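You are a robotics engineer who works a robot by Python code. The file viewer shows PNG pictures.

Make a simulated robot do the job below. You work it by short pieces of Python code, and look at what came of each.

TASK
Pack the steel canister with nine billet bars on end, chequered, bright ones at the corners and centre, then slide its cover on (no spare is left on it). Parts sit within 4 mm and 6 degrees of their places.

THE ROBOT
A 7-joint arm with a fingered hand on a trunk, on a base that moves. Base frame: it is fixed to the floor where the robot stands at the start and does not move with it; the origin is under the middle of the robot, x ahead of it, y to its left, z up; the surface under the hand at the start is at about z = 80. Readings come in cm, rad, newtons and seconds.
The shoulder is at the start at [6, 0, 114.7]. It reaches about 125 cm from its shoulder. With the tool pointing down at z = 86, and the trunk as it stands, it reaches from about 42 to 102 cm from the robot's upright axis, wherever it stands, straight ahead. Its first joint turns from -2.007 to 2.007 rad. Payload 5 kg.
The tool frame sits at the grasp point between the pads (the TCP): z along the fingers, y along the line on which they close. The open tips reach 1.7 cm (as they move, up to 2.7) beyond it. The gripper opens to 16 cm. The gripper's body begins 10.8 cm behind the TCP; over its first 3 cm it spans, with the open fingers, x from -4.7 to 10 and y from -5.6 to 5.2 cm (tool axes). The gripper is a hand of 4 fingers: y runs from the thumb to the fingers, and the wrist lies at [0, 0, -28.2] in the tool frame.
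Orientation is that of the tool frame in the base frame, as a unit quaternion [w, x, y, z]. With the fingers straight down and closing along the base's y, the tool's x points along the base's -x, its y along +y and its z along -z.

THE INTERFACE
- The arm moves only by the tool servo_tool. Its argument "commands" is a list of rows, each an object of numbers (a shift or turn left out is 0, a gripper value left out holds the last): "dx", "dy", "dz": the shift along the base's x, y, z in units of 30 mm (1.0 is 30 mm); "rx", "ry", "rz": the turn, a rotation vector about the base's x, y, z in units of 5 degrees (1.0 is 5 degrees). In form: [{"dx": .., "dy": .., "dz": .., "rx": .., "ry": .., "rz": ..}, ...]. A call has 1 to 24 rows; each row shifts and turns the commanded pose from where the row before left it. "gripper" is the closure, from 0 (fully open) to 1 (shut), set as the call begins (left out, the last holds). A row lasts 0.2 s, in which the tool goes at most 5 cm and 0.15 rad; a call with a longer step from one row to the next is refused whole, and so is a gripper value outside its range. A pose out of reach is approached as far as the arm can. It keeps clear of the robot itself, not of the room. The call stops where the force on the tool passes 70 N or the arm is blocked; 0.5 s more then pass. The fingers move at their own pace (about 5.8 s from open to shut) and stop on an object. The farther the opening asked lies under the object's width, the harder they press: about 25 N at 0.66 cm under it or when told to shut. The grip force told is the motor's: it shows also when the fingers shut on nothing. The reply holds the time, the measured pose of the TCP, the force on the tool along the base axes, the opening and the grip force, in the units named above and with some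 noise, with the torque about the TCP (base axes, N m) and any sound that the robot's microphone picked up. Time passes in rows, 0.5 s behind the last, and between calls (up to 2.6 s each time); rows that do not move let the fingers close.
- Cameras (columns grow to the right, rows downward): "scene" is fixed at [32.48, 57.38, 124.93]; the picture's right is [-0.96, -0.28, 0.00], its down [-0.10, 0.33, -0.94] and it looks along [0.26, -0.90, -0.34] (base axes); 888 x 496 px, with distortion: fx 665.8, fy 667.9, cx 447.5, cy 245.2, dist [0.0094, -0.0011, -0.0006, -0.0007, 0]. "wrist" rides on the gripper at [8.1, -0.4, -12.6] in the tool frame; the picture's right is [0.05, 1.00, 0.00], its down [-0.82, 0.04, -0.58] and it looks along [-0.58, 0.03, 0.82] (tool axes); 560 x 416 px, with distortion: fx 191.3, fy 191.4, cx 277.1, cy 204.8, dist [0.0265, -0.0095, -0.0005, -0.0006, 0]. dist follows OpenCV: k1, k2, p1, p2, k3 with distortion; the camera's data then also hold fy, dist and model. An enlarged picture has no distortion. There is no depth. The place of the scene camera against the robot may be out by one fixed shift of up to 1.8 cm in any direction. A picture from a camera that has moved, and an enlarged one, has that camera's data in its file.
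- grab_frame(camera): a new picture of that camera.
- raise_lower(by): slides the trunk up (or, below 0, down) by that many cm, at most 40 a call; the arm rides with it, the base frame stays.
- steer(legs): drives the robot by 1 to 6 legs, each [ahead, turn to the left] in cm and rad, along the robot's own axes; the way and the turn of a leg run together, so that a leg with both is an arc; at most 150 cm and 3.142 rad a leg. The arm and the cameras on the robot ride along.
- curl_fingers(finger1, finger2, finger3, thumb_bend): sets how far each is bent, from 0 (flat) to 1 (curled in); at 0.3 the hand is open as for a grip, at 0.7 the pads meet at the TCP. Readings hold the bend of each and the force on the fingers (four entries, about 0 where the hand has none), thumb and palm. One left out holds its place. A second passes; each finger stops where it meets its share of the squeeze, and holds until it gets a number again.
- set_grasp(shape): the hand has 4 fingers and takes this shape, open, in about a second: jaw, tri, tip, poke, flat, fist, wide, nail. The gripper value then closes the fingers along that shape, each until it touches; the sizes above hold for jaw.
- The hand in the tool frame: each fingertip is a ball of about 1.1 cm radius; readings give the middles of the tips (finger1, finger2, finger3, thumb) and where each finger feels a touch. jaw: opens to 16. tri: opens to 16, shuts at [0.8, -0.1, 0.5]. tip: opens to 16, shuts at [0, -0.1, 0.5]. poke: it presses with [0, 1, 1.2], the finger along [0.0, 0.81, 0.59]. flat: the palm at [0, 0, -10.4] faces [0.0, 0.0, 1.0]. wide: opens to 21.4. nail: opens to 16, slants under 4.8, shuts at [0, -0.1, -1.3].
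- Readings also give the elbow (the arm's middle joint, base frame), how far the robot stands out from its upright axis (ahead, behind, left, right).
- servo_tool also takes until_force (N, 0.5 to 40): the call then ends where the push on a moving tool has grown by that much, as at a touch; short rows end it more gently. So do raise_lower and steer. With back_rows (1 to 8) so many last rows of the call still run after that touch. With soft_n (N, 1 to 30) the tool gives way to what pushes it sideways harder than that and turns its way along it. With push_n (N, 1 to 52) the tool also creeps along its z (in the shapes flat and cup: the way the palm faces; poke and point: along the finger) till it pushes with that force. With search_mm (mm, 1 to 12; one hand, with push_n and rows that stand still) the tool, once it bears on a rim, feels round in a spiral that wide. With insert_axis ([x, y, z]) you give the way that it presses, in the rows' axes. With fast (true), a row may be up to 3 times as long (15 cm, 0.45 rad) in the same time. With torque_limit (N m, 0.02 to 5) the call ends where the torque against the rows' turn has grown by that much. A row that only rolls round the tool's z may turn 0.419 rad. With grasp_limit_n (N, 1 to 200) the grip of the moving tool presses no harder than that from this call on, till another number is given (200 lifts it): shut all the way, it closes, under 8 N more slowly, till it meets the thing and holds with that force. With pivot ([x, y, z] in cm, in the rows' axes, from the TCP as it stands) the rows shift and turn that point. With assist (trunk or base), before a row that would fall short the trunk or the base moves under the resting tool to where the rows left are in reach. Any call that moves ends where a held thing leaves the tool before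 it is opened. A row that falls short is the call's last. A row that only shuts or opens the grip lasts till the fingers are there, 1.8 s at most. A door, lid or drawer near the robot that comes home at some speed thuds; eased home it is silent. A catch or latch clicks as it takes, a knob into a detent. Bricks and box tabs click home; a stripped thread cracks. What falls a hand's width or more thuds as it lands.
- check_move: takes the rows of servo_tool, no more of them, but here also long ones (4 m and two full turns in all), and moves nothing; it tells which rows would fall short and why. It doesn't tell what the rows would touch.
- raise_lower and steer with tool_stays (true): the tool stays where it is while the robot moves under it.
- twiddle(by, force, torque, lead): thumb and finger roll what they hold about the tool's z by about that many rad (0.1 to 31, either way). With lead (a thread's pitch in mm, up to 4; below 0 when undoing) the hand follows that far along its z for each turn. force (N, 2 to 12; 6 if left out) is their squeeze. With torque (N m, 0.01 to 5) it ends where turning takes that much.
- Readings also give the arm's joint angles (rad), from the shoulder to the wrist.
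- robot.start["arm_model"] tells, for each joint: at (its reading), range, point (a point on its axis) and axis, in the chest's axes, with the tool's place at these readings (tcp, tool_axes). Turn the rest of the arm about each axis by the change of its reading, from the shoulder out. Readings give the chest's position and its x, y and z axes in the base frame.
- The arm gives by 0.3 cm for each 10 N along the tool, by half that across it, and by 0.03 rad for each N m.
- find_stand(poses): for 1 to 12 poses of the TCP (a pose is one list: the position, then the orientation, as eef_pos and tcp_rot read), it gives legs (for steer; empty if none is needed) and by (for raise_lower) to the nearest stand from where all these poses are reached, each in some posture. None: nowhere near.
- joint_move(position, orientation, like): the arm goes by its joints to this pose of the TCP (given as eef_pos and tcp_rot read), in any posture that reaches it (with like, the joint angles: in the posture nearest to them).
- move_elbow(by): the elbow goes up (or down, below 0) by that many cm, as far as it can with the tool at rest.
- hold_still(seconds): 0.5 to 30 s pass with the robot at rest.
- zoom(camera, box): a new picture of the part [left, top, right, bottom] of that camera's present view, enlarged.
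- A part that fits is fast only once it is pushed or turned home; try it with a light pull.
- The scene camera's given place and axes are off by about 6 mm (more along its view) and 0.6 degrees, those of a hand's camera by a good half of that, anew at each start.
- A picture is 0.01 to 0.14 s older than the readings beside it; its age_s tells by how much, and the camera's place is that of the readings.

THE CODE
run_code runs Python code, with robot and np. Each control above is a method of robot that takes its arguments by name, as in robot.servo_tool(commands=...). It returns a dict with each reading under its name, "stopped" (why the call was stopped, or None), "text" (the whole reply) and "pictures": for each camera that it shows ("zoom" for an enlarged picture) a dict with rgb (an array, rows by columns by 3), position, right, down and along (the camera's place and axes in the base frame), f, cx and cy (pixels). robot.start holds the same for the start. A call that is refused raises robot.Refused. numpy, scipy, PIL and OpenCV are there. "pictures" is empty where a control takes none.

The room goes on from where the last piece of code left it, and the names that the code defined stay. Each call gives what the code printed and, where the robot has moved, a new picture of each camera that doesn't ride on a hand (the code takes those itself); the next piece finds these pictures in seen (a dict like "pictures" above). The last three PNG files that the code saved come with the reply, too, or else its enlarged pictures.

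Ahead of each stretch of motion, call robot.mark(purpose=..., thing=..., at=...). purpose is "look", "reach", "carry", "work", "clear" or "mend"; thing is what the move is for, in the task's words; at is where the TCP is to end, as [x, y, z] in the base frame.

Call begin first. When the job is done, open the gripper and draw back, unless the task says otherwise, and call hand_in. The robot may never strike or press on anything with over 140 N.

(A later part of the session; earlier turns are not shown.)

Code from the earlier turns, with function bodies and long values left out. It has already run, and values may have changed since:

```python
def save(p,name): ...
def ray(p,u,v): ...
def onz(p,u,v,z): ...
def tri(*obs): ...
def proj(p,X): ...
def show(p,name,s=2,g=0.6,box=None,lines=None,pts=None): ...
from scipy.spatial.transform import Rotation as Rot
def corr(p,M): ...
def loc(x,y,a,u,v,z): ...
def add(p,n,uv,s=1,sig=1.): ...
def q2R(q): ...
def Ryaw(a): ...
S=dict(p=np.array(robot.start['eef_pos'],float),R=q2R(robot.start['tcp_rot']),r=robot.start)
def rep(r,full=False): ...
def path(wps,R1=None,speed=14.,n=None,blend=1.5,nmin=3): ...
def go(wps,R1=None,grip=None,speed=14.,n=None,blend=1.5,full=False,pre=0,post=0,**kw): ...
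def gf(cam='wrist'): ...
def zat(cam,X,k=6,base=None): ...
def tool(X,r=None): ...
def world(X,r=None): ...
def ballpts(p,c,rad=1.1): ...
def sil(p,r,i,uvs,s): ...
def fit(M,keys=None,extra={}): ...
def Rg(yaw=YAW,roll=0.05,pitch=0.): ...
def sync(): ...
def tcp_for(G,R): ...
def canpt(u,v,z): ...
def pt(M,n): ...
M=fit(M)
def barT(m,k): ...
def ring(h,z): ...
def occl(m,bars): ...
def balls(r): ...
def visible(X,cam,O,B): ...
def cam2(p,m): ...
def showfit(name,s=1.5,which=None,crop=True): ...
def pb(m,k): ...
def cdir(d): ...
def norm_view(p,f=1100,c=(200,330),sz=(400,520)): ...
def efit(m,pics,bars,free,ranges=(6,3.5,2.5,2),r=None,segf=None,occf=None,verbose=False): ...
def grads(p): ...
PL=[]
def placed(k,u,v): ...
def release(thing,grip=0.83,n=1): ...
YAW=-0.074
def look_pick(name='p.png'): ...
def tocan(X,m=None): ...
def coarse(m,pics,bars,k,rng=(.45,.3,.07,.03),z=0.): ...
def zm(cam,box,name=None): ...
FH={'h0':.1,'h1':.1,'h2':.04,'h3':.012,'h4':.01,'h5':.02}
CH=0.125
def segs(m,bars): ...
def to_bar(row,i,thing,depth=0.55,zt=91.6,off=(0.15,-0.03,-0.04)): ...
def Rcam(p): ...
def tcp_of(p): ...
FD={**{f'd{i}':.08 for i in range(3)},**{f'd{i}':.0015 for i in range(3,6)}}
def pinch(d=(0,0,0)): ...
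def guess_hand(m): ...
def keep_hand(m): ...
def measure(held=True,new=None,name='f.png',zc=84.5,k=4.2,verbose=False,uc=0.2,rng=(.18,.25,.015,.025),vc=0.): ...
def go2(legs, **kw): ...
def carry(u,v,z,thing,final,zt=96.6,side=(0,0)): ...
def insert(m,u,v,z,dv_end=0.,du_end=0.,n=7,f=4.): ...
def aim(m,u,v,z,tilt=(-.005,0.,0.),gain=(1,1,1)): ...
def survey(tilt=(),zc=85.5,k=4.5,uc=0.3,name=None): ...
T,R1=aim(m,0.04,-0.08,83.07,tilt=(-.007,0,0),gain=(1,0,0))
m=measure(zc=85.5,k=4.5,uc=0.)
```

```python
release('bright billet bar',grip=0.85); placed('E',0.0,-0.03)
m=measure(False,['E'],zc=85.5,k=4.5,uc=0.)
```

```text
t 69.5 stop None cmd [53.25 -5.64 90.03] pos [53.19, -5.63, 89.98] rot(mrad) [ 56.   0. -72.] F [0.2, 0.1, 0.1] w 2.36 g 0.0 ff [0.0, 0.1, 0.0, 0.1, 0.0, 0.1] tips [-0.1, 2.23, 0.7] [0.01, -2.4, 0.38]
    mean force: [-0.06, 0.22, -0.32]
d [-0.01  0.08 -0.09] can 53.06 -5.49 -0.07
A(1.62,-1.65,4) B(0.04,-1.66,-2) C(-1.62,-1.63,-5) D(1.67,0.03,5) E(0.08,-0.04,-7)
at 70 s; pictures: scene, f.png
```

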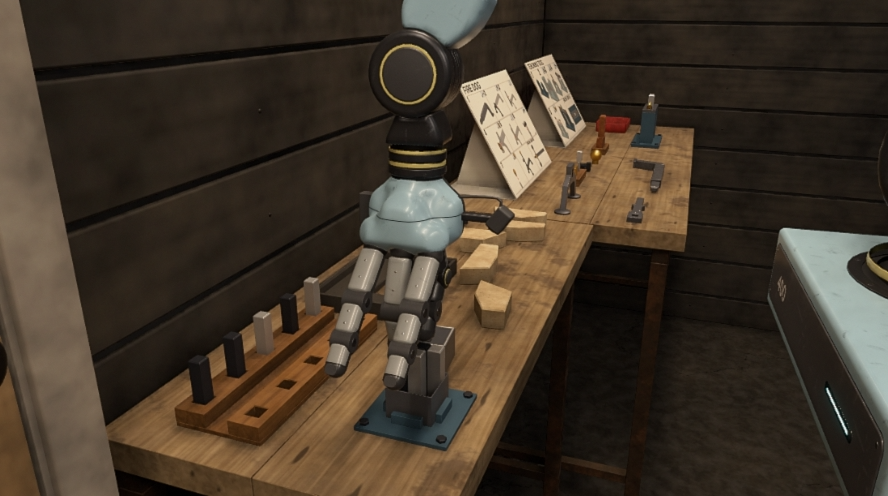

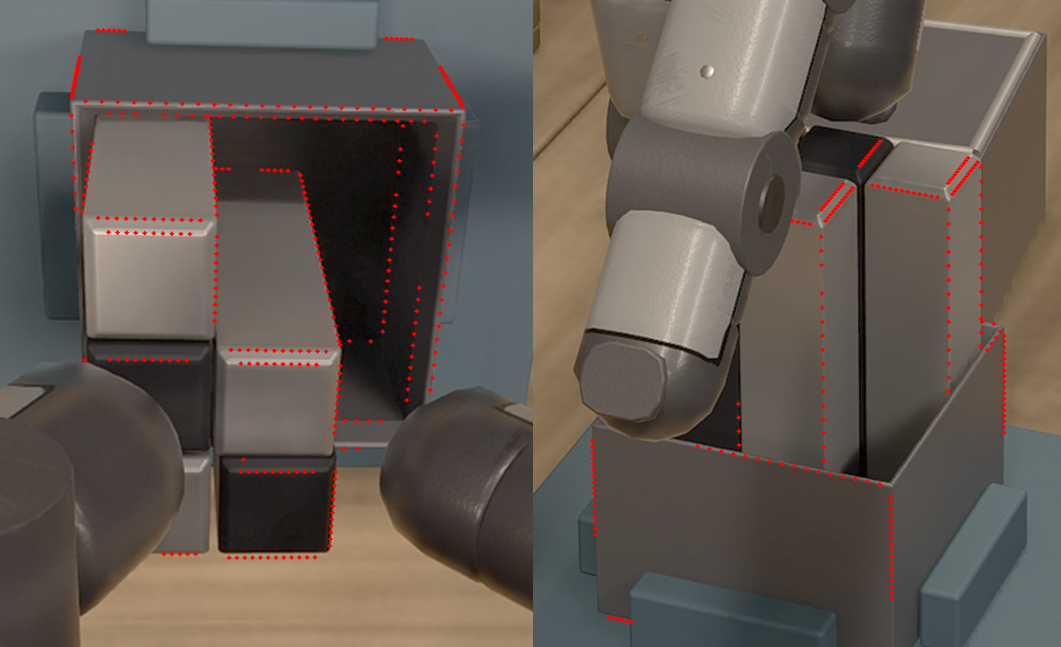

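```python
M.update(E0=0.07,E1=-0.03,cy=-5.51)
to_bar(1,3,'dark billet bar',depth=0.45,off=(0.18,-0.08,-0.04)); look_pick()
```

```text
t 72.8 stop None cmd [75.86 -3.93 87.49] pos [75.85, -3.84, 87.5] rot(mrad) [ 52.  -4. -72.] F [0.6, 0.0, 0.6] w 2.7 g 0.1 ff [0.0, 0.0, 0.1, 0.1, 0.1, 0.0] tips [0.0, 2.39, 0.61] [-0.07, -2.54, 0.4]
grasp err [ 0.17  0.01 -0.03]
at 73 s; pictures: scene, p.png
```

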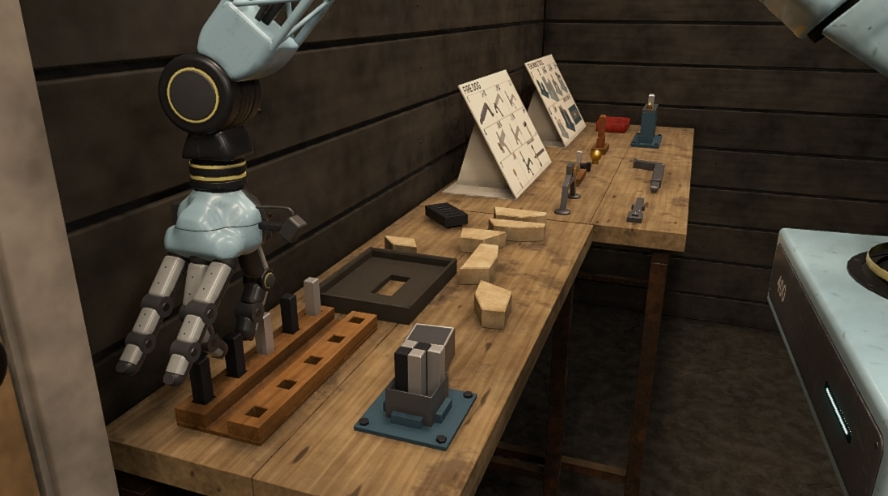

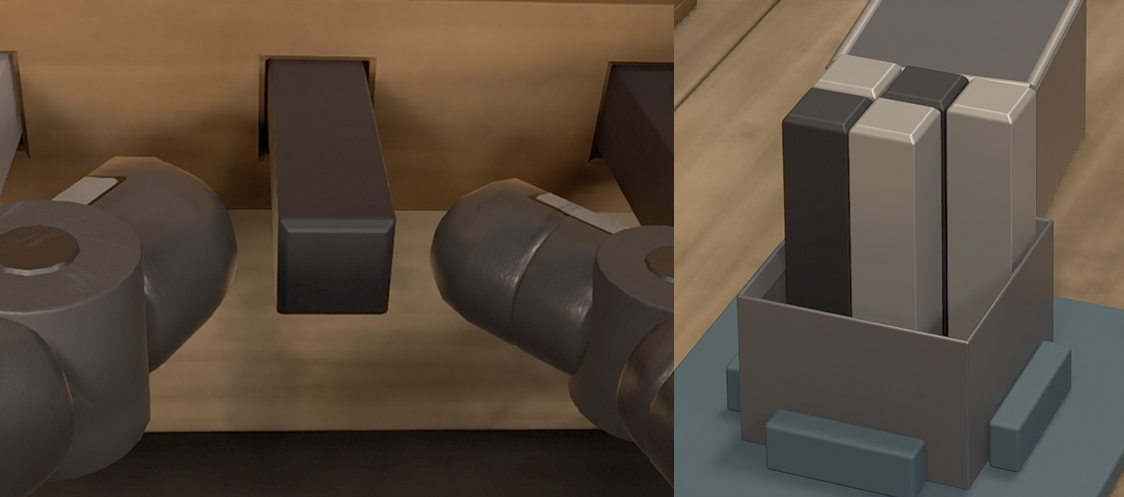

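```python
pinch((0,0.03,0))
carry(-2.0,0.3,84.8,'dark billet bar',(-1.6,-0.04,83.05),side=(-.3,.4))
m=measure(zc=85.8,k=3.8,uc=-.7)
```

```text
t 74.7 stop None cmd [75.86 -3.9  87.49] pos [75.88, -3.83, 87.29] rot(mrad) [ 50.  -6. -72.] F [-0.3, -0.2, 0.4] w 1.22 g 9.8 ff [0.0, 9.3, 0.0, 0.0, 9.3, 0.0] tips [-0.01, 1.65, 0.58] [-0.03, -1.81, 0.38]
    mean force: [0.03, -0.02, -0.07]
    touch: [-, [-0.02, 0.78, 0.56], -, [-0.05, -0.81, 0.41]]
t 79.6 stop None cmd [51.29 -5.03 91.8 ] pos [51.15, -5.08, 91.8] rot(mrad) [ 46.  -4. -74.] F [-0.4, 0.1, -1.6] w 1.21 g 9.9 ff [0.0, 8.8, 0.0, 0.0, 8.7, 0.1] tips [-0.01, 1.65, 0.58] [-0.03, -1.81, 0.38]
    touch: [-, [0.0, 0.81, 0.53], -, [-0.03, -0.78, 0.38]]
guess [-2.   0.3 84.8]
d [-0.    0.03  0.02] can 53.06 -5.49 -0.068
A(1.63,-1.61,-5) B(0.04,-1.66,0) C(-1.63,-1.62,-6) D(1.63,0.05,11) E(0.06,-0.03,6)
h foot [-2.09  0.24 84.76] top [-1.9   0.4  91.75] rot(mrad) [-23.  27.   3.] sd [0.01 0.02 0.03]
at 80 s; pictures: scene, f.png
```

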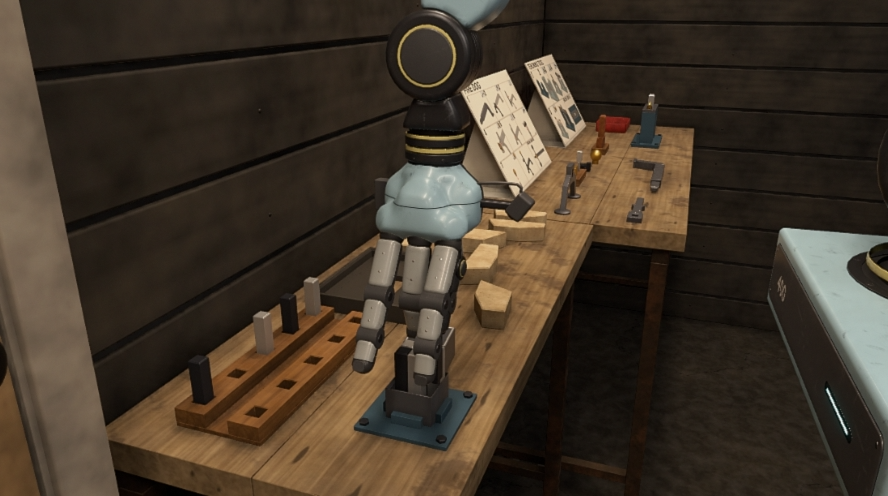

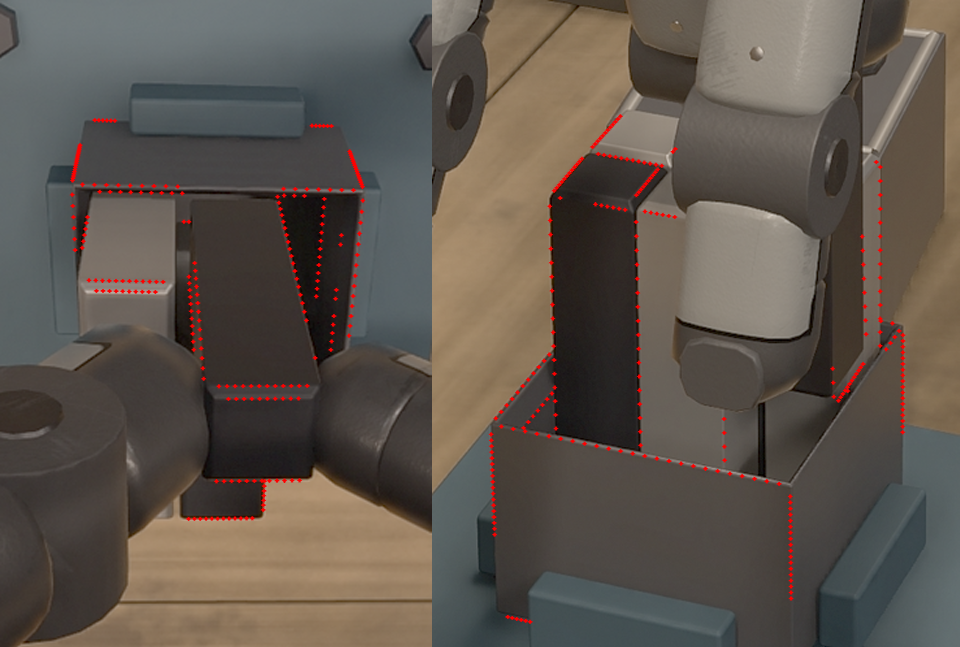

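```python
w,s=S['pics']; q=cam2(w,m); sc=1.3*498/w['rgb'].shape[0]
u0=proj(q,canpt(-2.8,.24,84.9))[0,0]
print(tocan(onz(q,u0,199.5/sc-.3,84.8+CH),m)+[.8,0,0])
m2=dict(m); m2.update(h0=-1.92,h4=0.003,h2=84.8)
pics=[zat('wrist',canpt(-1.5,0,85),6),zat('wrist',canpt(-1.,0,89),6),zat('scene',canpt(-1,0,86),6)]
m2=efit(m2,pics,PL+['h'],{**FD,**FH},ranges=(4,3,2)); pb(m2,'h'); showfit('f.png',1.5,which=[0,2])
```

```text
[-1.95  0.22 84.93]
h foot [-1.94  0.26 84.81] top [-1.93  0.39 91.8 ] rot(mrad) [-19.   1.  -3.] sd [0.02 0.01 0.03]
at 80 s; pictures: f.png
```

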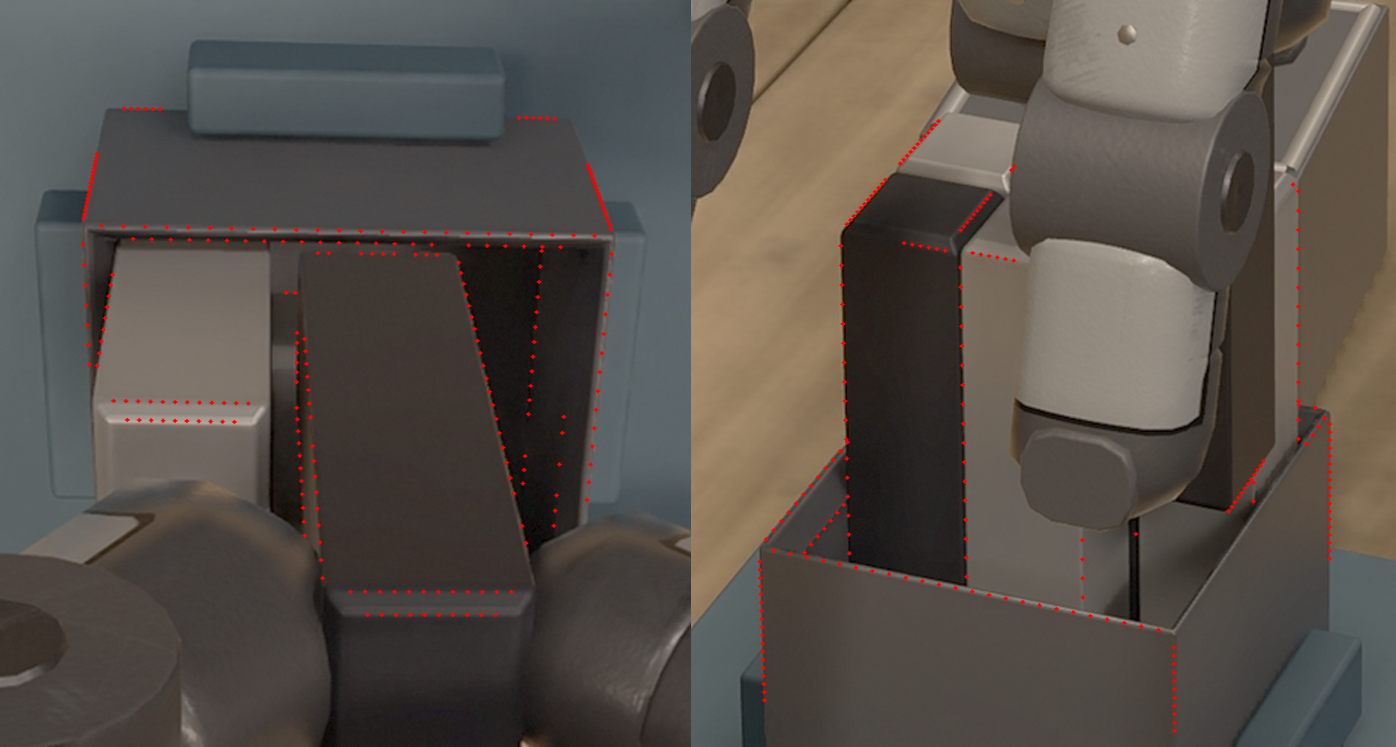

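```python
m=m2; keep_hand(m)
def insert(m,u,v,z,dv=0.06,tilt=(-.007,0,0),gain=(1,0,0),f=4.,du=0.):
    T,R1=aim(m,u,v,z,tilt=tilt,gain=gain); A=T+cdir([du,dv,m['h2']-.25-z])
    rows=path([A],R1,n=3)
    n=5
    for i in range(n): rows.append(dict(zip(['dx','dy','dz'],map(float,(T-A)/n/3))))
    rows+=[{'dx':0.}]*2
    r=robot.servo_tool(commands=rows,until_force=f); S['p']=T; S['R']=R1
    if r['stopped']: S['p']=np.array(r['eef_pos'],float)
    rep(r); return r
r=insert(m,-1.61,-0.06,83.07)
m=measure(zc=85.5,k=4.5,uc=-.7,rng=(.1,.15,.01,.015))
```

```text
t 81.8 stop None cmd [51.59 -5.46 90.06] pos [51.47, -5.48, 90.04] rot(mrad) [ 60.  -8. -74.] F [-0.4, -0.6, -2.0] w 1.16 g 9.7 ff [0.0, 8.5, 0.0, 0.0, 8.6, 0.1] tips [-0.01, 1.65, 0.58] [-0.03, -1.81, 0.38]
    mean force: [0.21, 0.26, -1.19]
    touch: [-, [0.03, 0.75, 0.6], -, [0.04, -0.87, 0.51]]
guess [-1.62 -0.04 83.07]
d [-0.04 -0.02 -0.03] can 53.06 -5.51 -0.066
A(1.63,-1.62,4) B(0.04,-1.66,0) C(-1.62,-1.63,-18) D(1.62,0.04,7) E(0.07,-0.03,1)
h foot [-1.63 -0.07 83.06] top [-1.59  0.11 90.06] rot(mrad) [-25.   5. -12.] sd [0.02 0.02 0.03]
at 82 s; pictures: scene, f.png
```

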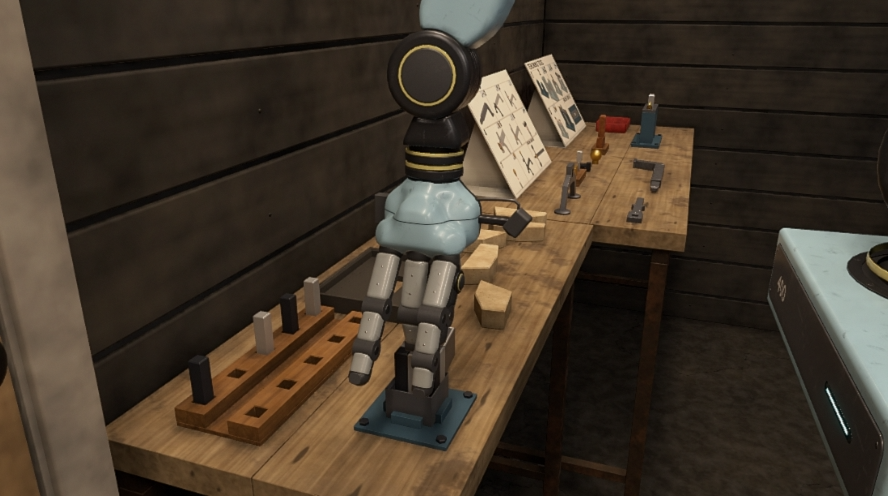

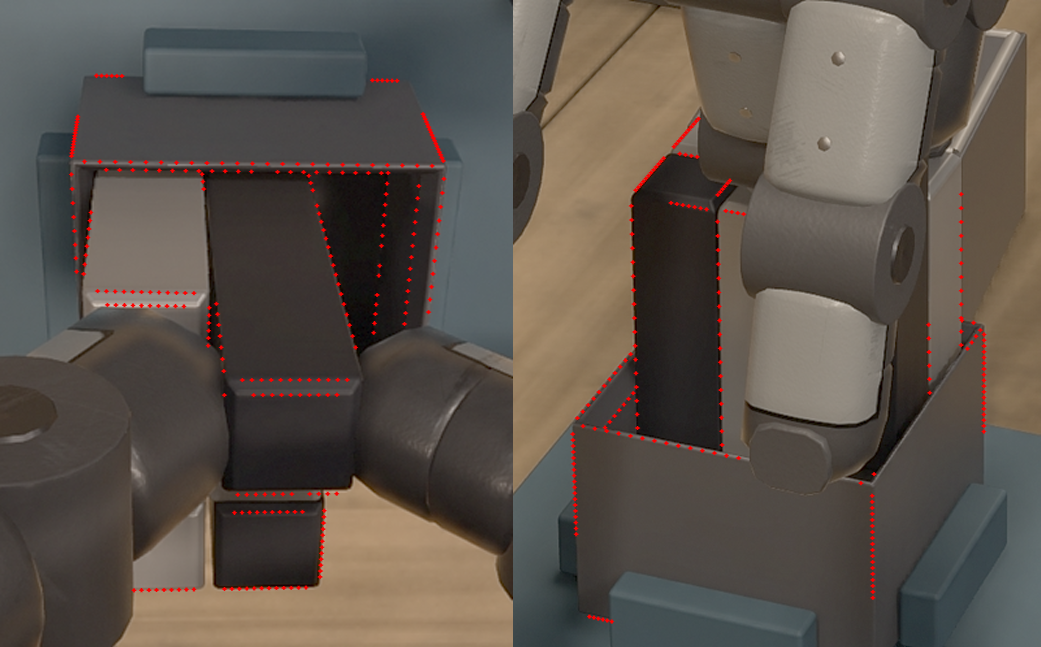

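```python
keep_hand(m)
T,R1=aim(m,m['h0'],-0.05,m['h2'],tilt=(-.005,0,0),gain=(1,0,0))
r=go([T],R1,n=2)
m=measure(zc=85.5,k=4.5,uc=-.7,rng=(.1,.15,.01,.015))
if abs(m['h3']+.005)<0.012 and abs(m['h1']+0.04)<.08 and r['finger forces'][4]<10:
    release('dark billet bar',grip=0.85); placed('F',-1.6,0.)
    m=measure(False,['F'],zc=85.5,k=4.5,uc=-.5)
```

```text
t 82.4 stop None cmd [51.58 -5.58 90.06] pos [51.6, -5.52, 90.03] rot(mrad) [ 72.  -4. -72.] F [0.6, 0.4, -0.2] w 1.16 g 10.0 ff [0.1, 8.8, 0.0, 0.1, 8.6, 0.1] tips [-0.01, 1.65, 0.58] [-0.03, -1.81, 0.38]
    touch: [-, [-0.05, 0.75, 0.5], -, [0.03, -0.79, 0.62]]
guess [-1.64 -0.05 83.06]
d [-0.    0.09 -0.07] can 53.06 -5.51 -0.066
A(1.63,-1.61,5) B(0.04,-1.66,0) C(-1.62,-1.63,-25) D(1.62,0.04,7) E(0.07,-0.03,1)
h foot [-1.64 -0.05 83.05] top [-1.54 -0.01 90.05] rot(mrad) [ -6.  15. -15.] sd [0.02 0.02 0.03]
t 83.9 stop None cmd [51.58 -5.58 90.06] pos [51.59, -5.55, 90.02] rot(mrad) [ 74.  -4. -74.] F [-1.0, -0.6, 0.8] w 2.41 g 0.1 ff [0.0, 0.1, 0.0, 0.0, 0.0, 0.0] tips [-0.02, 2.24, 0.67] [0.02, -2.5, 0.43]
    mean force: [-0.21, 0.15, 0.12]
d [-0.02  0.08 -0.09] can 53.06 -5.51 -0.066
A(1.63,-1.63,0) B(0.04,-1.66,-0) C(-1.62,-1.63,-3) D(1.63,0.04,-2) E(0.08,-0.02,-1) F(-1.55,0.13,-6)
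at 84 s; pictures: scene, f.png
```

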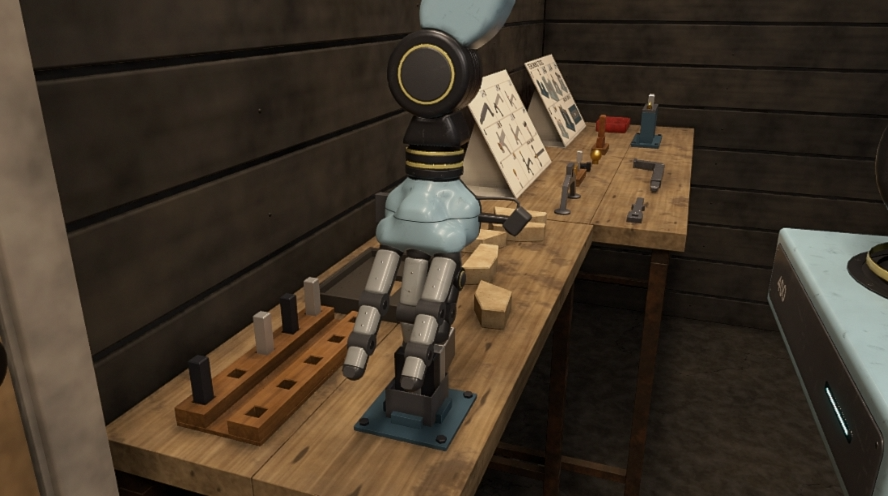

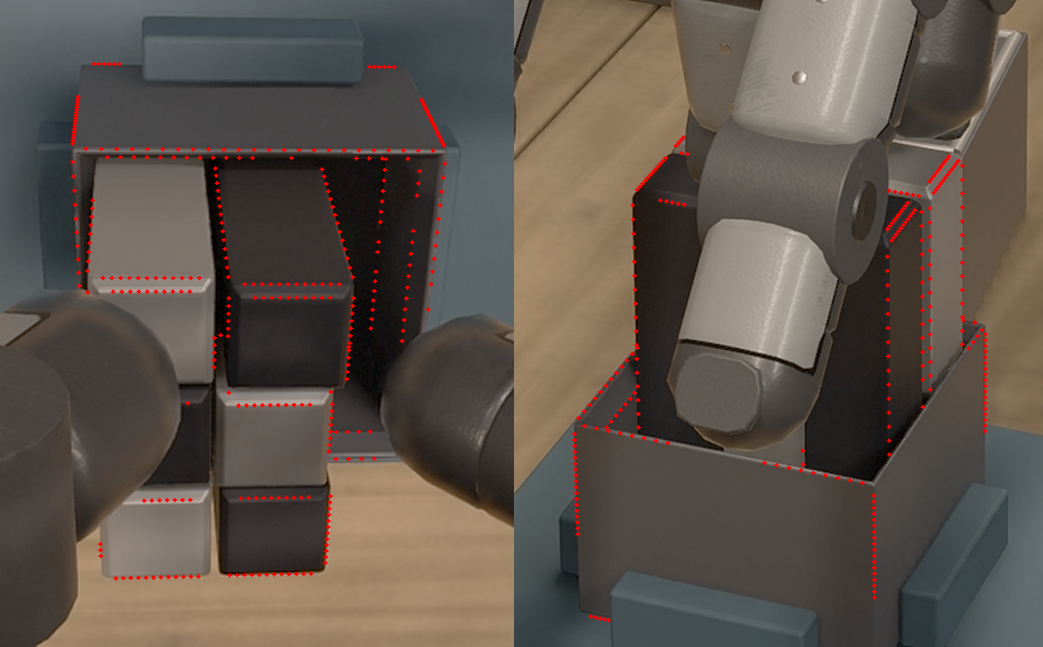

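```python
M.update(F0=-1.56,F1=0.13,D1=0.04,D0=1.65,ca=-0.067)
to_bar(1,2,'bright billet bar',depth=0.45,off=(0.18,-0.05,-0.04)); look_pick()
```

```text
t 87.6 stop None cmd [75.48 -9.87 87.49] pos [75.41, -9.93, 87.55] rot(mrad) [ 52.  -4. -72.] F [-0.1, 0.1, -0.4] w 2.66 g 0.0 ff [0.0, 0.1, 0.0, 0.1, 0.0, 0.1] tips [0.04, 2.43, 0.58] [0.07, -2.61, 0.35]
grasp err [ 0.11 -0.11  0.02]
at 88 s; pictures: scene, p.png
```

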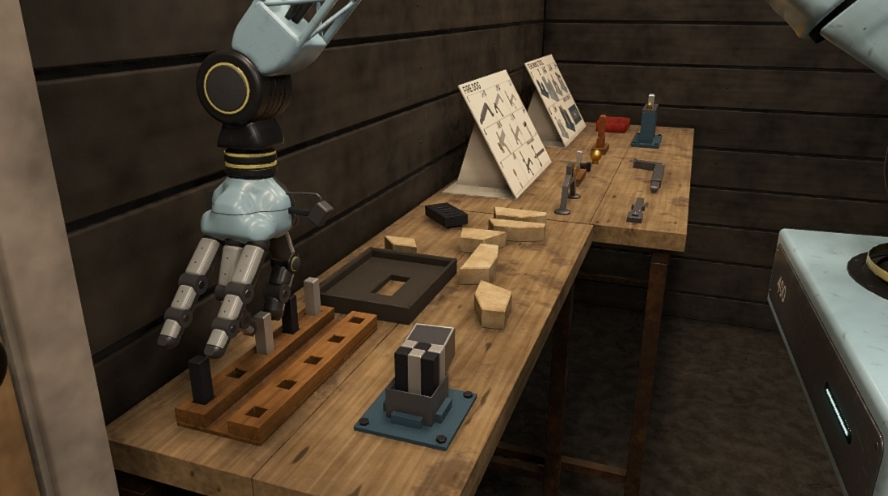

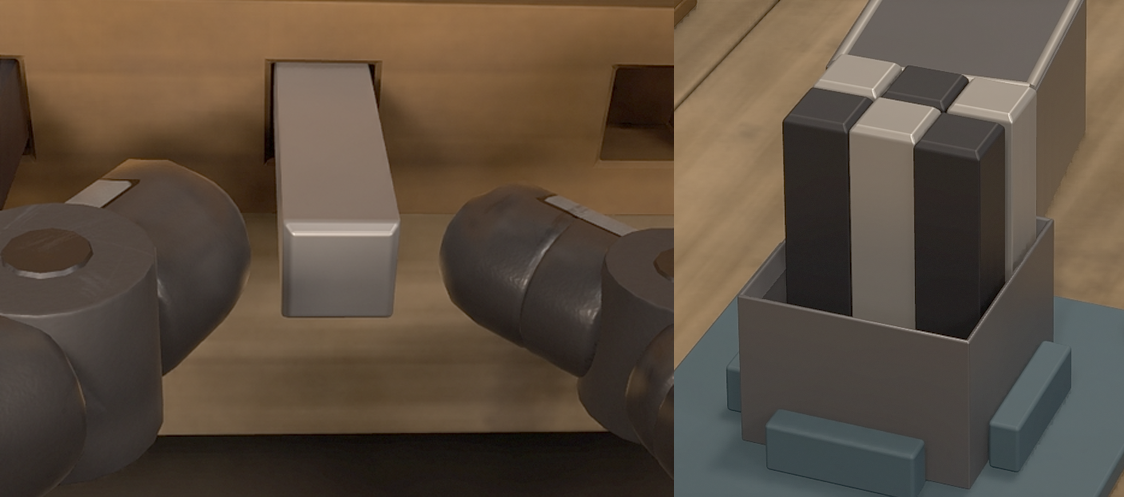

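```python
def carry(u,v,z,thing,final,zt=96.6,side=(0,0),roll=0.063):
    R1=Rg(YAW,roll); foot=S['p']+R1.apply(S['hand'][0]); T=S['p']+canpt(u,v,z)-foot
    robot.mark(purpose='carry',thing=thing,at=(S['p']+canpt(*final)-foot).tolist())
    p0=S['p'].copy(); A=np.array([T[0]+side[0],T[1]+side[1],zt])
    t,R=S['hand']; S['hand']=(t+S['R'].inv().apply([0.06,-0.04,0]),R*Rot.from_rotvec([-.018,0,0]))
    return go2([([[p0[0],p0[1],zt],A,A-[0,0,.5]],dict(n=16,blend=3,R1=R1)),([T],dict(n=6))])
pinch((0,0.0,0))
carry(1.45,1.95,84.8,'bright billet bar',(1.65,1.65,83.05),side=(-.2,.4))
m=measure(zc=85.8,k=3.8,uc=.6,vc=.5)
```

```text
t 89.5 stop None cmd [75.48 -9.87 87.49] pos [75.43, -9.86, 87.37] rot(mrad) [ 52.  -4. -72.] F [0.3, 0.9, 0.0] w 1.31 g 10.1 ff [0.0, 8.6, 0.0, 0.1, 8.4, 0.0] tips [-0.04, 1.54, 0.61] [0.03, -1.94, 0.4]
    mean force: [0.0, -0.17, 0.17]
    touch: [-, [-0.02, 0.68, 0.53], -, [0.0, -0.75, 0.43]]
t 94.3 stop None cmd [54.83 -3.71 91.8 ] pos [54.74, -3.7, 91.7] rot(mrad) [ 58.  -6. -74.] F [0.0, 0.4, -1.3] w 1.31 g 10.0 ff [0.0, 8.4, 0.0, 0.0, 8.4, 0.0] tips [-0.04, 1.54, 0.61] [0.03, -1.94, 0.4]
    touch: [-, [-0.01, 0.8, 0.49], -, [0.03, -0.75, 0.35]]
guess [ 1.51  1.91 84.8 ]
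d [-0.02 -0.04 -0.04] can 53.06 -5.5 -0.065
A(1.65,-1.64,-0) B(0.03,-1.65,1) C(-1.63,-1.63,-4) D(1.63,0.03,10) E(0.07,-0.01,1) F(-1.55,0.15,12)
h foot [ 1.64  1.67 84.8 ] top [ 1.64  1.62 91.8 ] rot(mrad) [ 7. -0.  3.] sd [0.02 0.05 0.03]
at 94 s; pictures: scene, f.png
```

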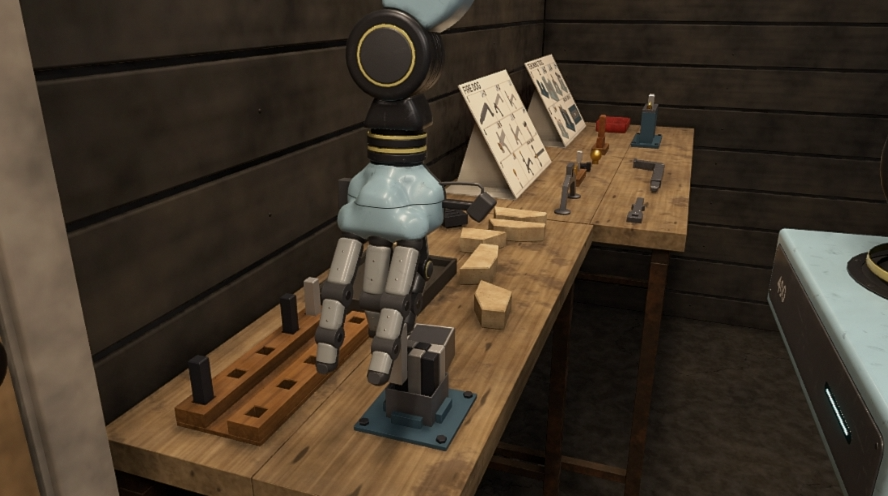

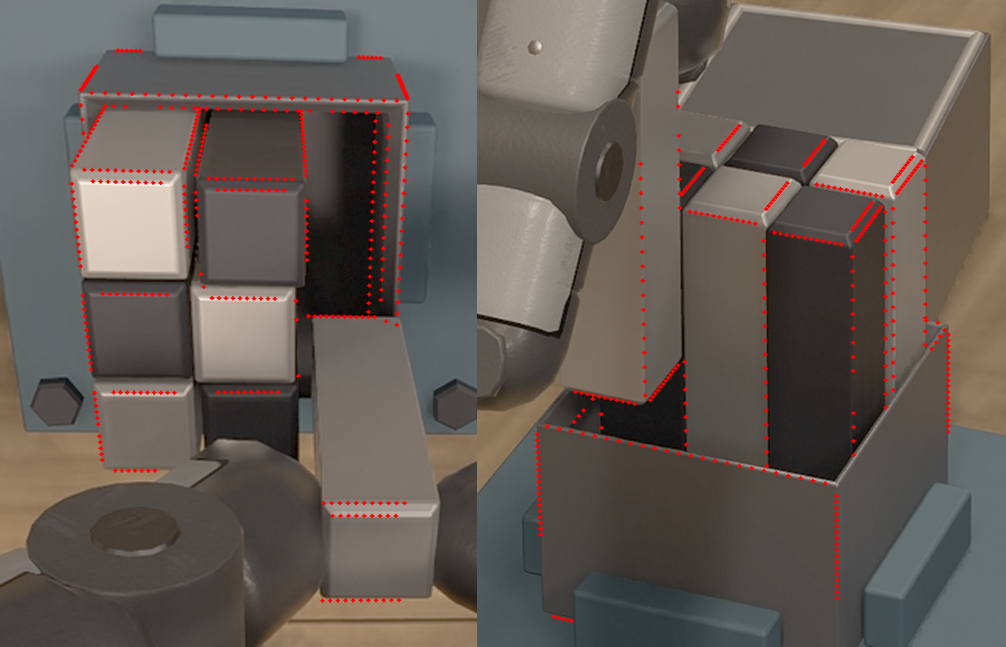

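```python
def refit(m,**ov):
    g=guess_hand(M); m2={**m,**{f'h{i}':g[f'h{i}'] for i in range(6)},**ov}
    pics=[zat('wrist',canpt(m2['h0']*.5,m2['h1']*.4,85),5.5),zat('wrist',canpt(m2['h0'],m2['h1'],m2['h2']+4),6),zat('scene',canpt(m2['h0']*.5,m2['h1']*.5,86),6)]
    m2=efit(m2,pics,PL+['h'],{**FD,**FH},ranges=(9,6,4,3,2)); pb(m2,'h'); showfit('f.png',1.1)
    return m2
m=refit(m)
```

```text
h foot [ 1.58  1.92 84.95] top [ 1.5   1.89 91.95] rot(mrad) [  5. -12.   2.] sd [0.01 0.01 0.01]
at 94 s; pictures: f.png
```

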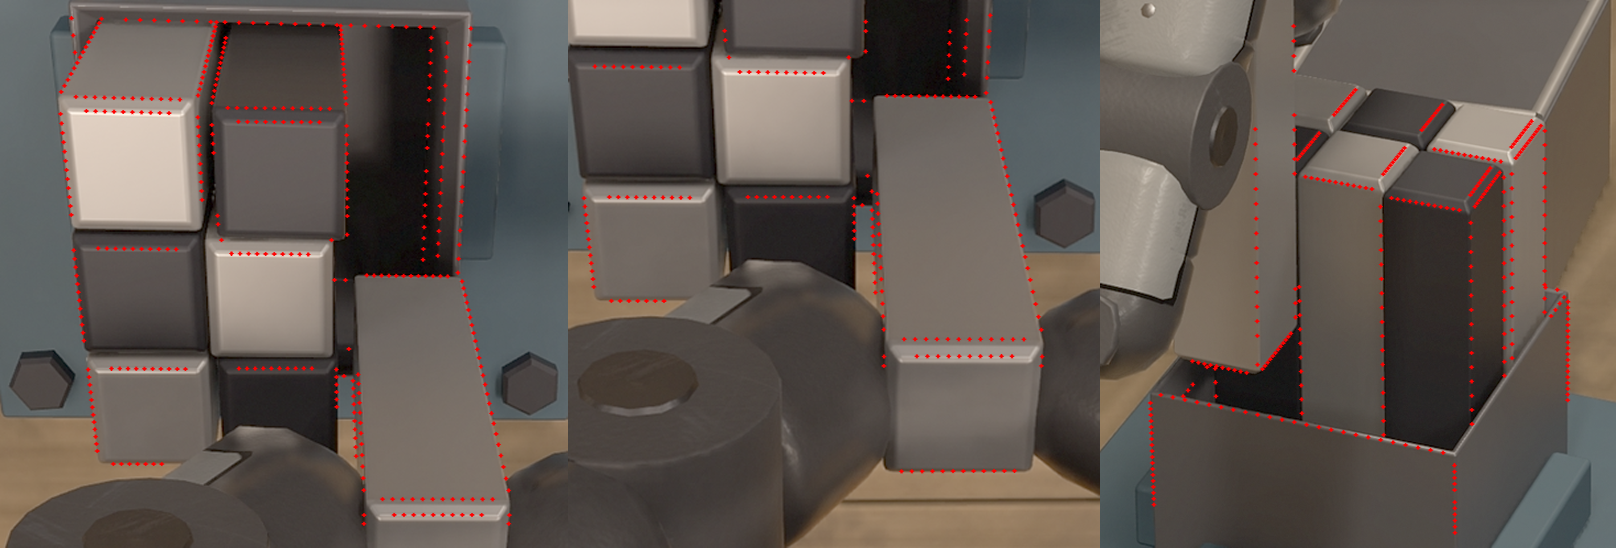

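```python
m.update(h0=1.61,h2=84.82,h4=-0.005); keep_hand(m)
r=insert(m,1.65,1.655,83.07,dv=0.02,tilt=(-.003,0,0))
m=refit(m)
```

```text
t 96.6 stop None cmd [54.86 -3.92 90.05] pos [54.75, -3.96, 89.95] rot(mrad) [ 50.  -8. -74.] F [-0.3, -0.8, -1.0] w 1.36 g 10.2 ff [0.1, 8.9, 0.1, 0.0, 8.6, 0.0] tips [0.04, 1.69, 0.57] [-0.12, -1.85, 0.33]
    mean force: [-0.29, 0.15, -1.49]
    touch: [-, [0.02, 0.79, 0.51], -, [0.0, -0.78, 0.4]]
h foot [ 1.63  1.65 83.12] top [ 1.58  1.79 90.12] rot(mrad) [-21.  -8.  -9.] sd [0.01 0.01 0.03]
at 97 s; pictures: scene, f.png
```

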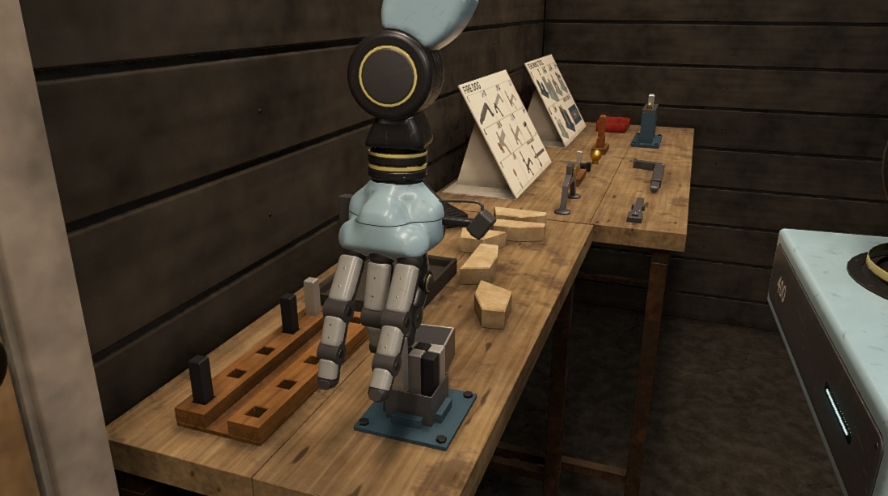

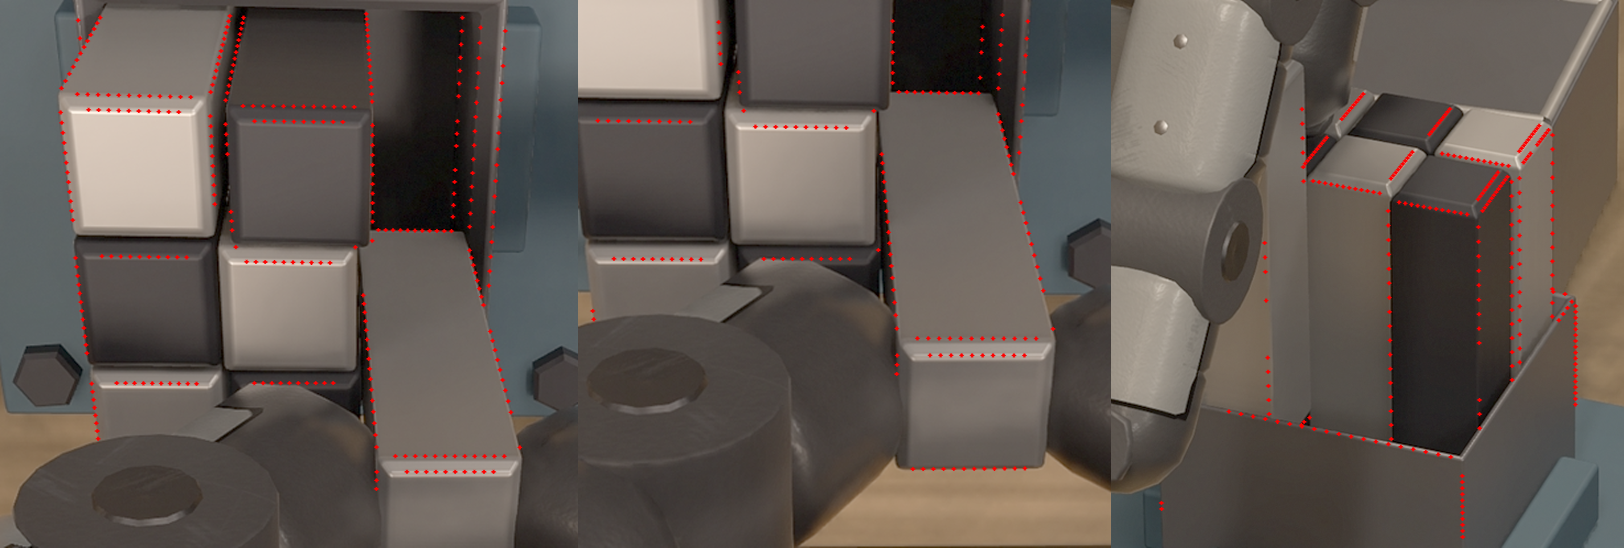

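```python
release('bright billet bar',grip=0.85); placed('G',1.63,1.655)
m=measure(False,None,zc=85.5,k=4.3,uc=.3,vc=.3)
```

```text
t 98.1 stop None cmd [54.86 -3.92 90.05] pos [54.76, -3.94, 89.95] rot(mrad) [ 50.  -8. -74.] F [-0.3, 0.1, -0.3] w 2.33 g 0.1 ff [0.1, 0.0, 0.0, 0.0, 0.1, 0.0] tips [0.03, 2.15, 0.61] [-0.01, -2.39, 0.42]
    mean force: [0.03, 0.13, -0.37]
d [-0.08  0.04  0.04] can 53.06 -5.51 -0.068
A(1.65,-1.63,3) B(0.03,-1.65,0) C(-1.63,-1.62,-1) D(1.65,0.04,0) E(0.07,-0.02,-3) F(-1.56,0.14,15) G(1.64,1.61,-5)
at 98 s; pictures: scene, f.png
```

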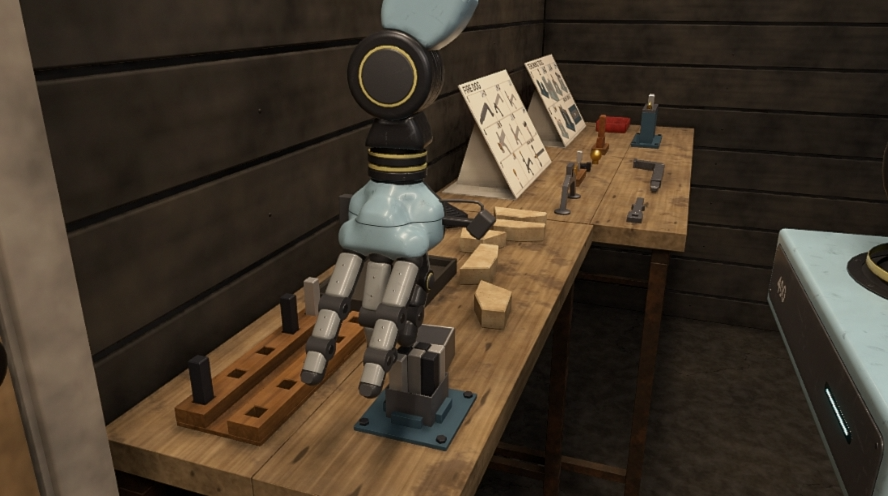

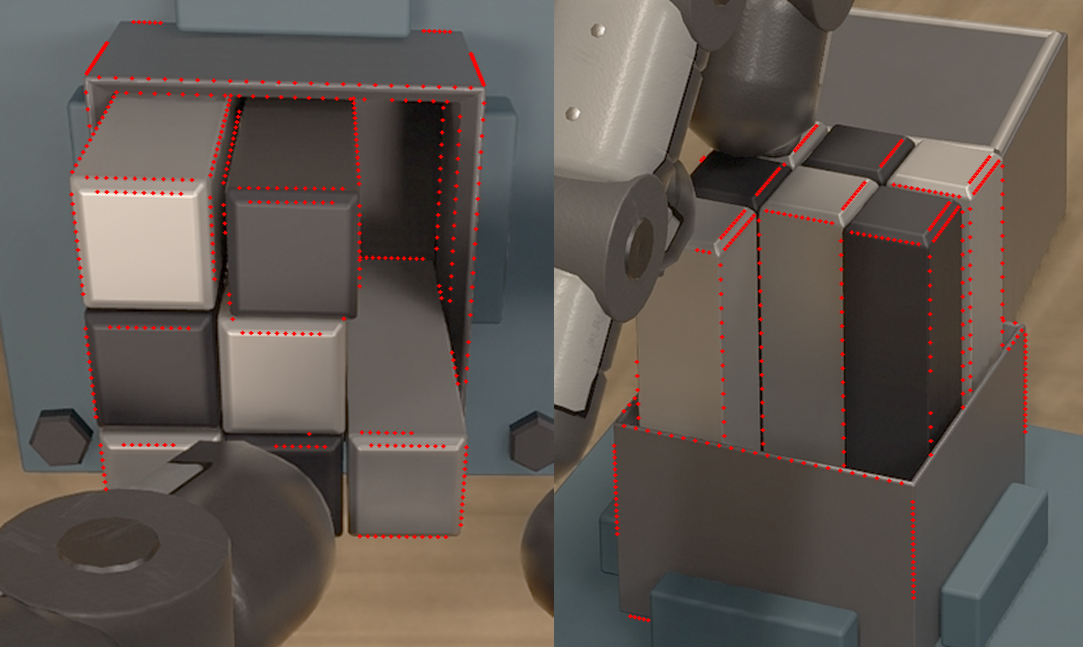

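```python
M.update(G0=1.64,G1=1.64,F1=0.14)
to_bar(1,1,'dark billet bar',depth=0.45,off=(0.18,-0.07,-0.02)); look_pick()
```

```text
t 101.8 stop None cmd [ 75.1  -15.87  87.51] pos [75.09, -15.83, 87.51] rot(mrad) [ 50.  -8. -74.] F [-0.7, -1.4, 0.3] w 2.69 g 0.1 ff [0.0, 0.0, 0.0, 0.1, 0.1, 0.1] tips [-0.03, 2.45, 0.64] [0.02, -2.6, 0.43]
grasp err [ 0.18 -0.04 -0.02]
at 102 s; pictures: scene, p.png
```

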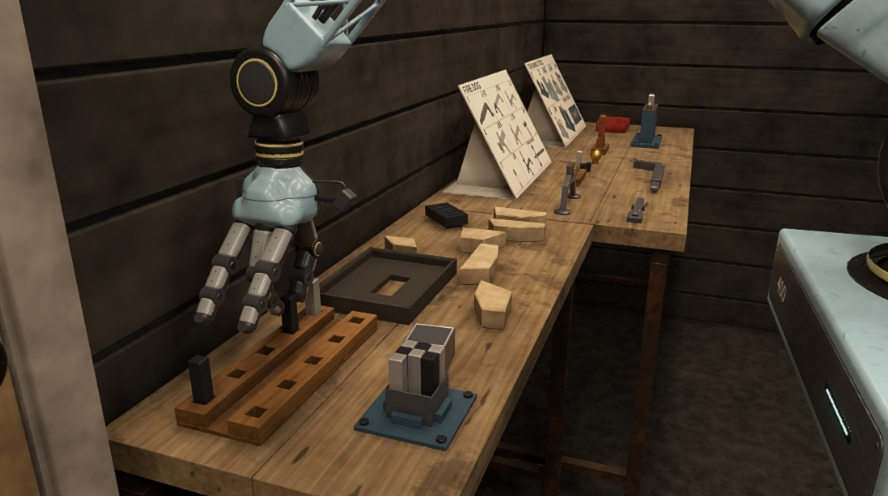

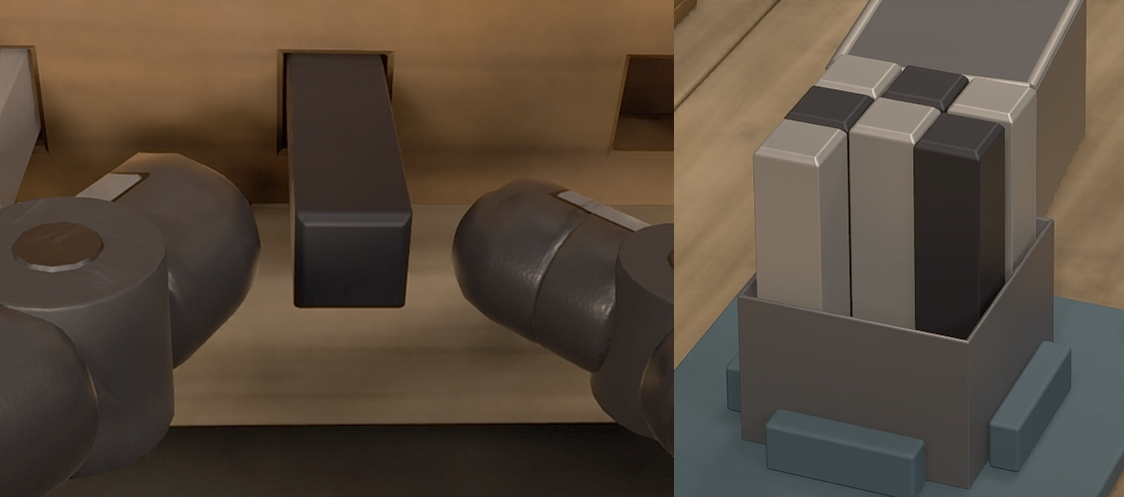

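```python
pinch((-0.06,0.0,-0.03))
carry(-0.3,2.05,84.8,'dark billet bar',(0.04,1.63,83.05),side=(-.3,.4))
m=refit(m)
```

```text
t 103.7 stop None cmd [ 75.04 -15.87  87.48] pos [75.06, -15.73, 87.47] rot(mrad) [ 50.  -8. -74.] F [-0.3, -0.1, -0.6] w 1.24 g 10.2 ff [0.0, 8.4, 0.0, 0.0, 8.5, 0.0] tips [0.01, 1.59, 0.66] [-0.08, -1.74, 0.42]
    mean force: [0.22, 0.21, 0.08]
    touch: [-, [-0.01, 0.73, 0.49], -, [-0.03, -0.78, 0.48]]
t 108.5 stop None cmd [53.03 -3.51 91.79] pos [52.99, -3.43, 91.71] rot(mrad) [ 60.  -4. -76.] F [-0.2, -0.4, -1.3] w 1.24 g 10.1 ff [0.0, 8.5, 0.1, 0.1, 8.5, 0.1] tips [0.01, 1.59, 0.66] [-0.08, -1.74, 0.42]
    touch: [-, [0.01, 0.82, 0.53], -, [0.02, -0.85, 0.49]]
h foot [-0.26  2.06 84.87] top [-0.28  2.13 91.87] rot(mrad) [-11.  -3.  13.] sd [0.01 0.01 0.01]
at 108 s; pictures: scene, f.png
```

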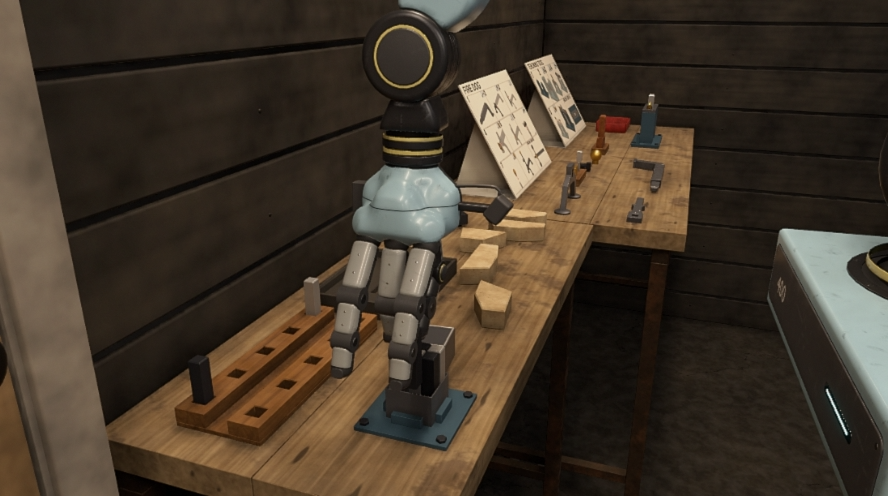

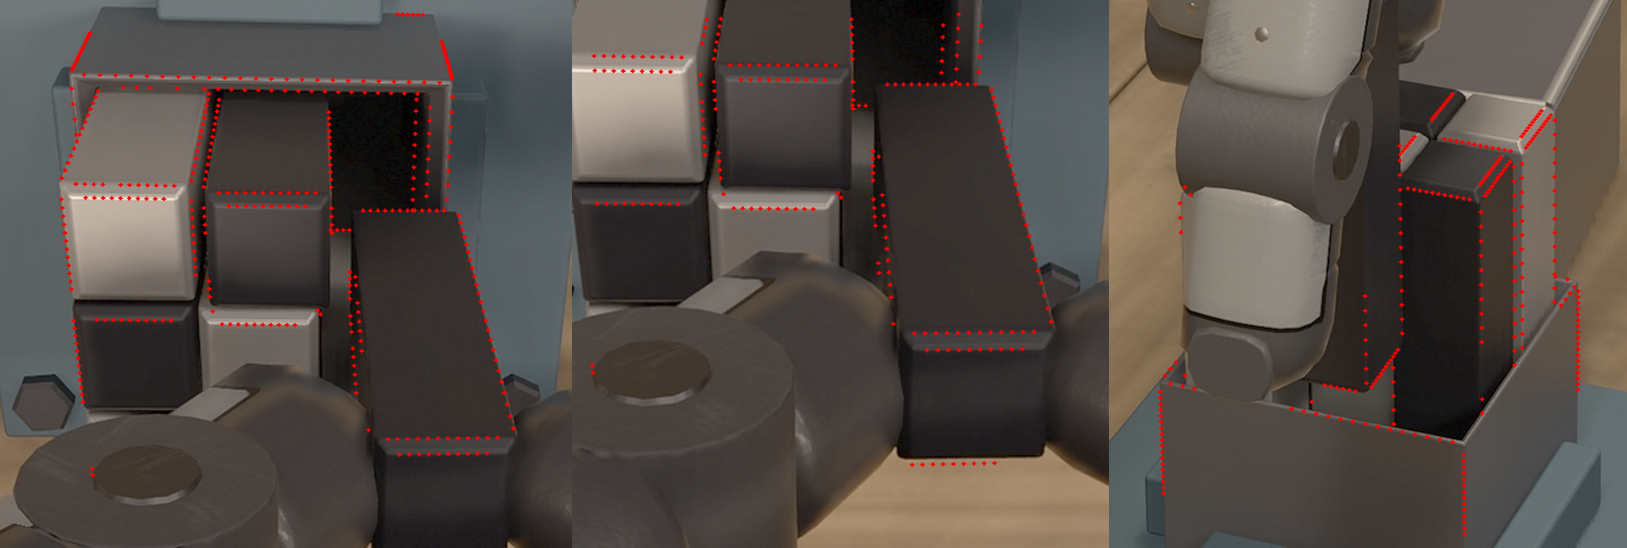

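```python
m.update(h2=84.84); keep_hand(m)
def insert(m,u,v,z,dv=0.0,tilt=(-.003,0,0),gain=(1,0,0),f=4.,du=0.,via=None,n=5):
    T,R1=aim(m,u,v,z,tilt=tilt,gain=gain); A=T+cdir([du,dv,m['h2']-.25-z])
    rows=path(([A+cdir(via)] if via is not None else [])+[A],R1,n=4,blend=.1)
    for i in range(n): rows.append(dict(zip(['dx','dy','dz'],map(float,(T-A)/n/3))))
    rows+=[{'dx':0.}]*2
    r=robot.servo_tool(commands=rows,until_force=f); S['p']=T; S['R']=R1
    if r['stopped']: S['p']=np.array(r['eef_pos'],float)
    rep(r); return r
r=insert(m,0.05,1.61,83.07,via=[0,.22,.1],gain=(1,0,.5))
m=refit(m)
```

```text
t 110.8 stop None cmd [53.31 -4.03 90.01] pos [53.38, -3.84, 90.03] rot(mrad) [ 68.  -4. -76.] F [-0.4, 1.0, 0.0] w 1.25 g 9.7 ff [0.0, 8.9, 0.0, 0.0, 10.0, 0.0] tips [0.01, 1.59, 0.66] [-0.08, -1.74, 0.42]
    mean force: [0.15, 0.14, -0.07]
    touch: [-, [-0.03, 0.8, 0.48], -, [0.06, -0.95, 0.66]]
h foot [ 0.04  1.7  83.05] top [ 0.08  1.69 90.05] rot(mrad) [ 2.  6. -4.] sd [0.02 0.02 0.04]
at 111 s; pictures: scene, f.png
```

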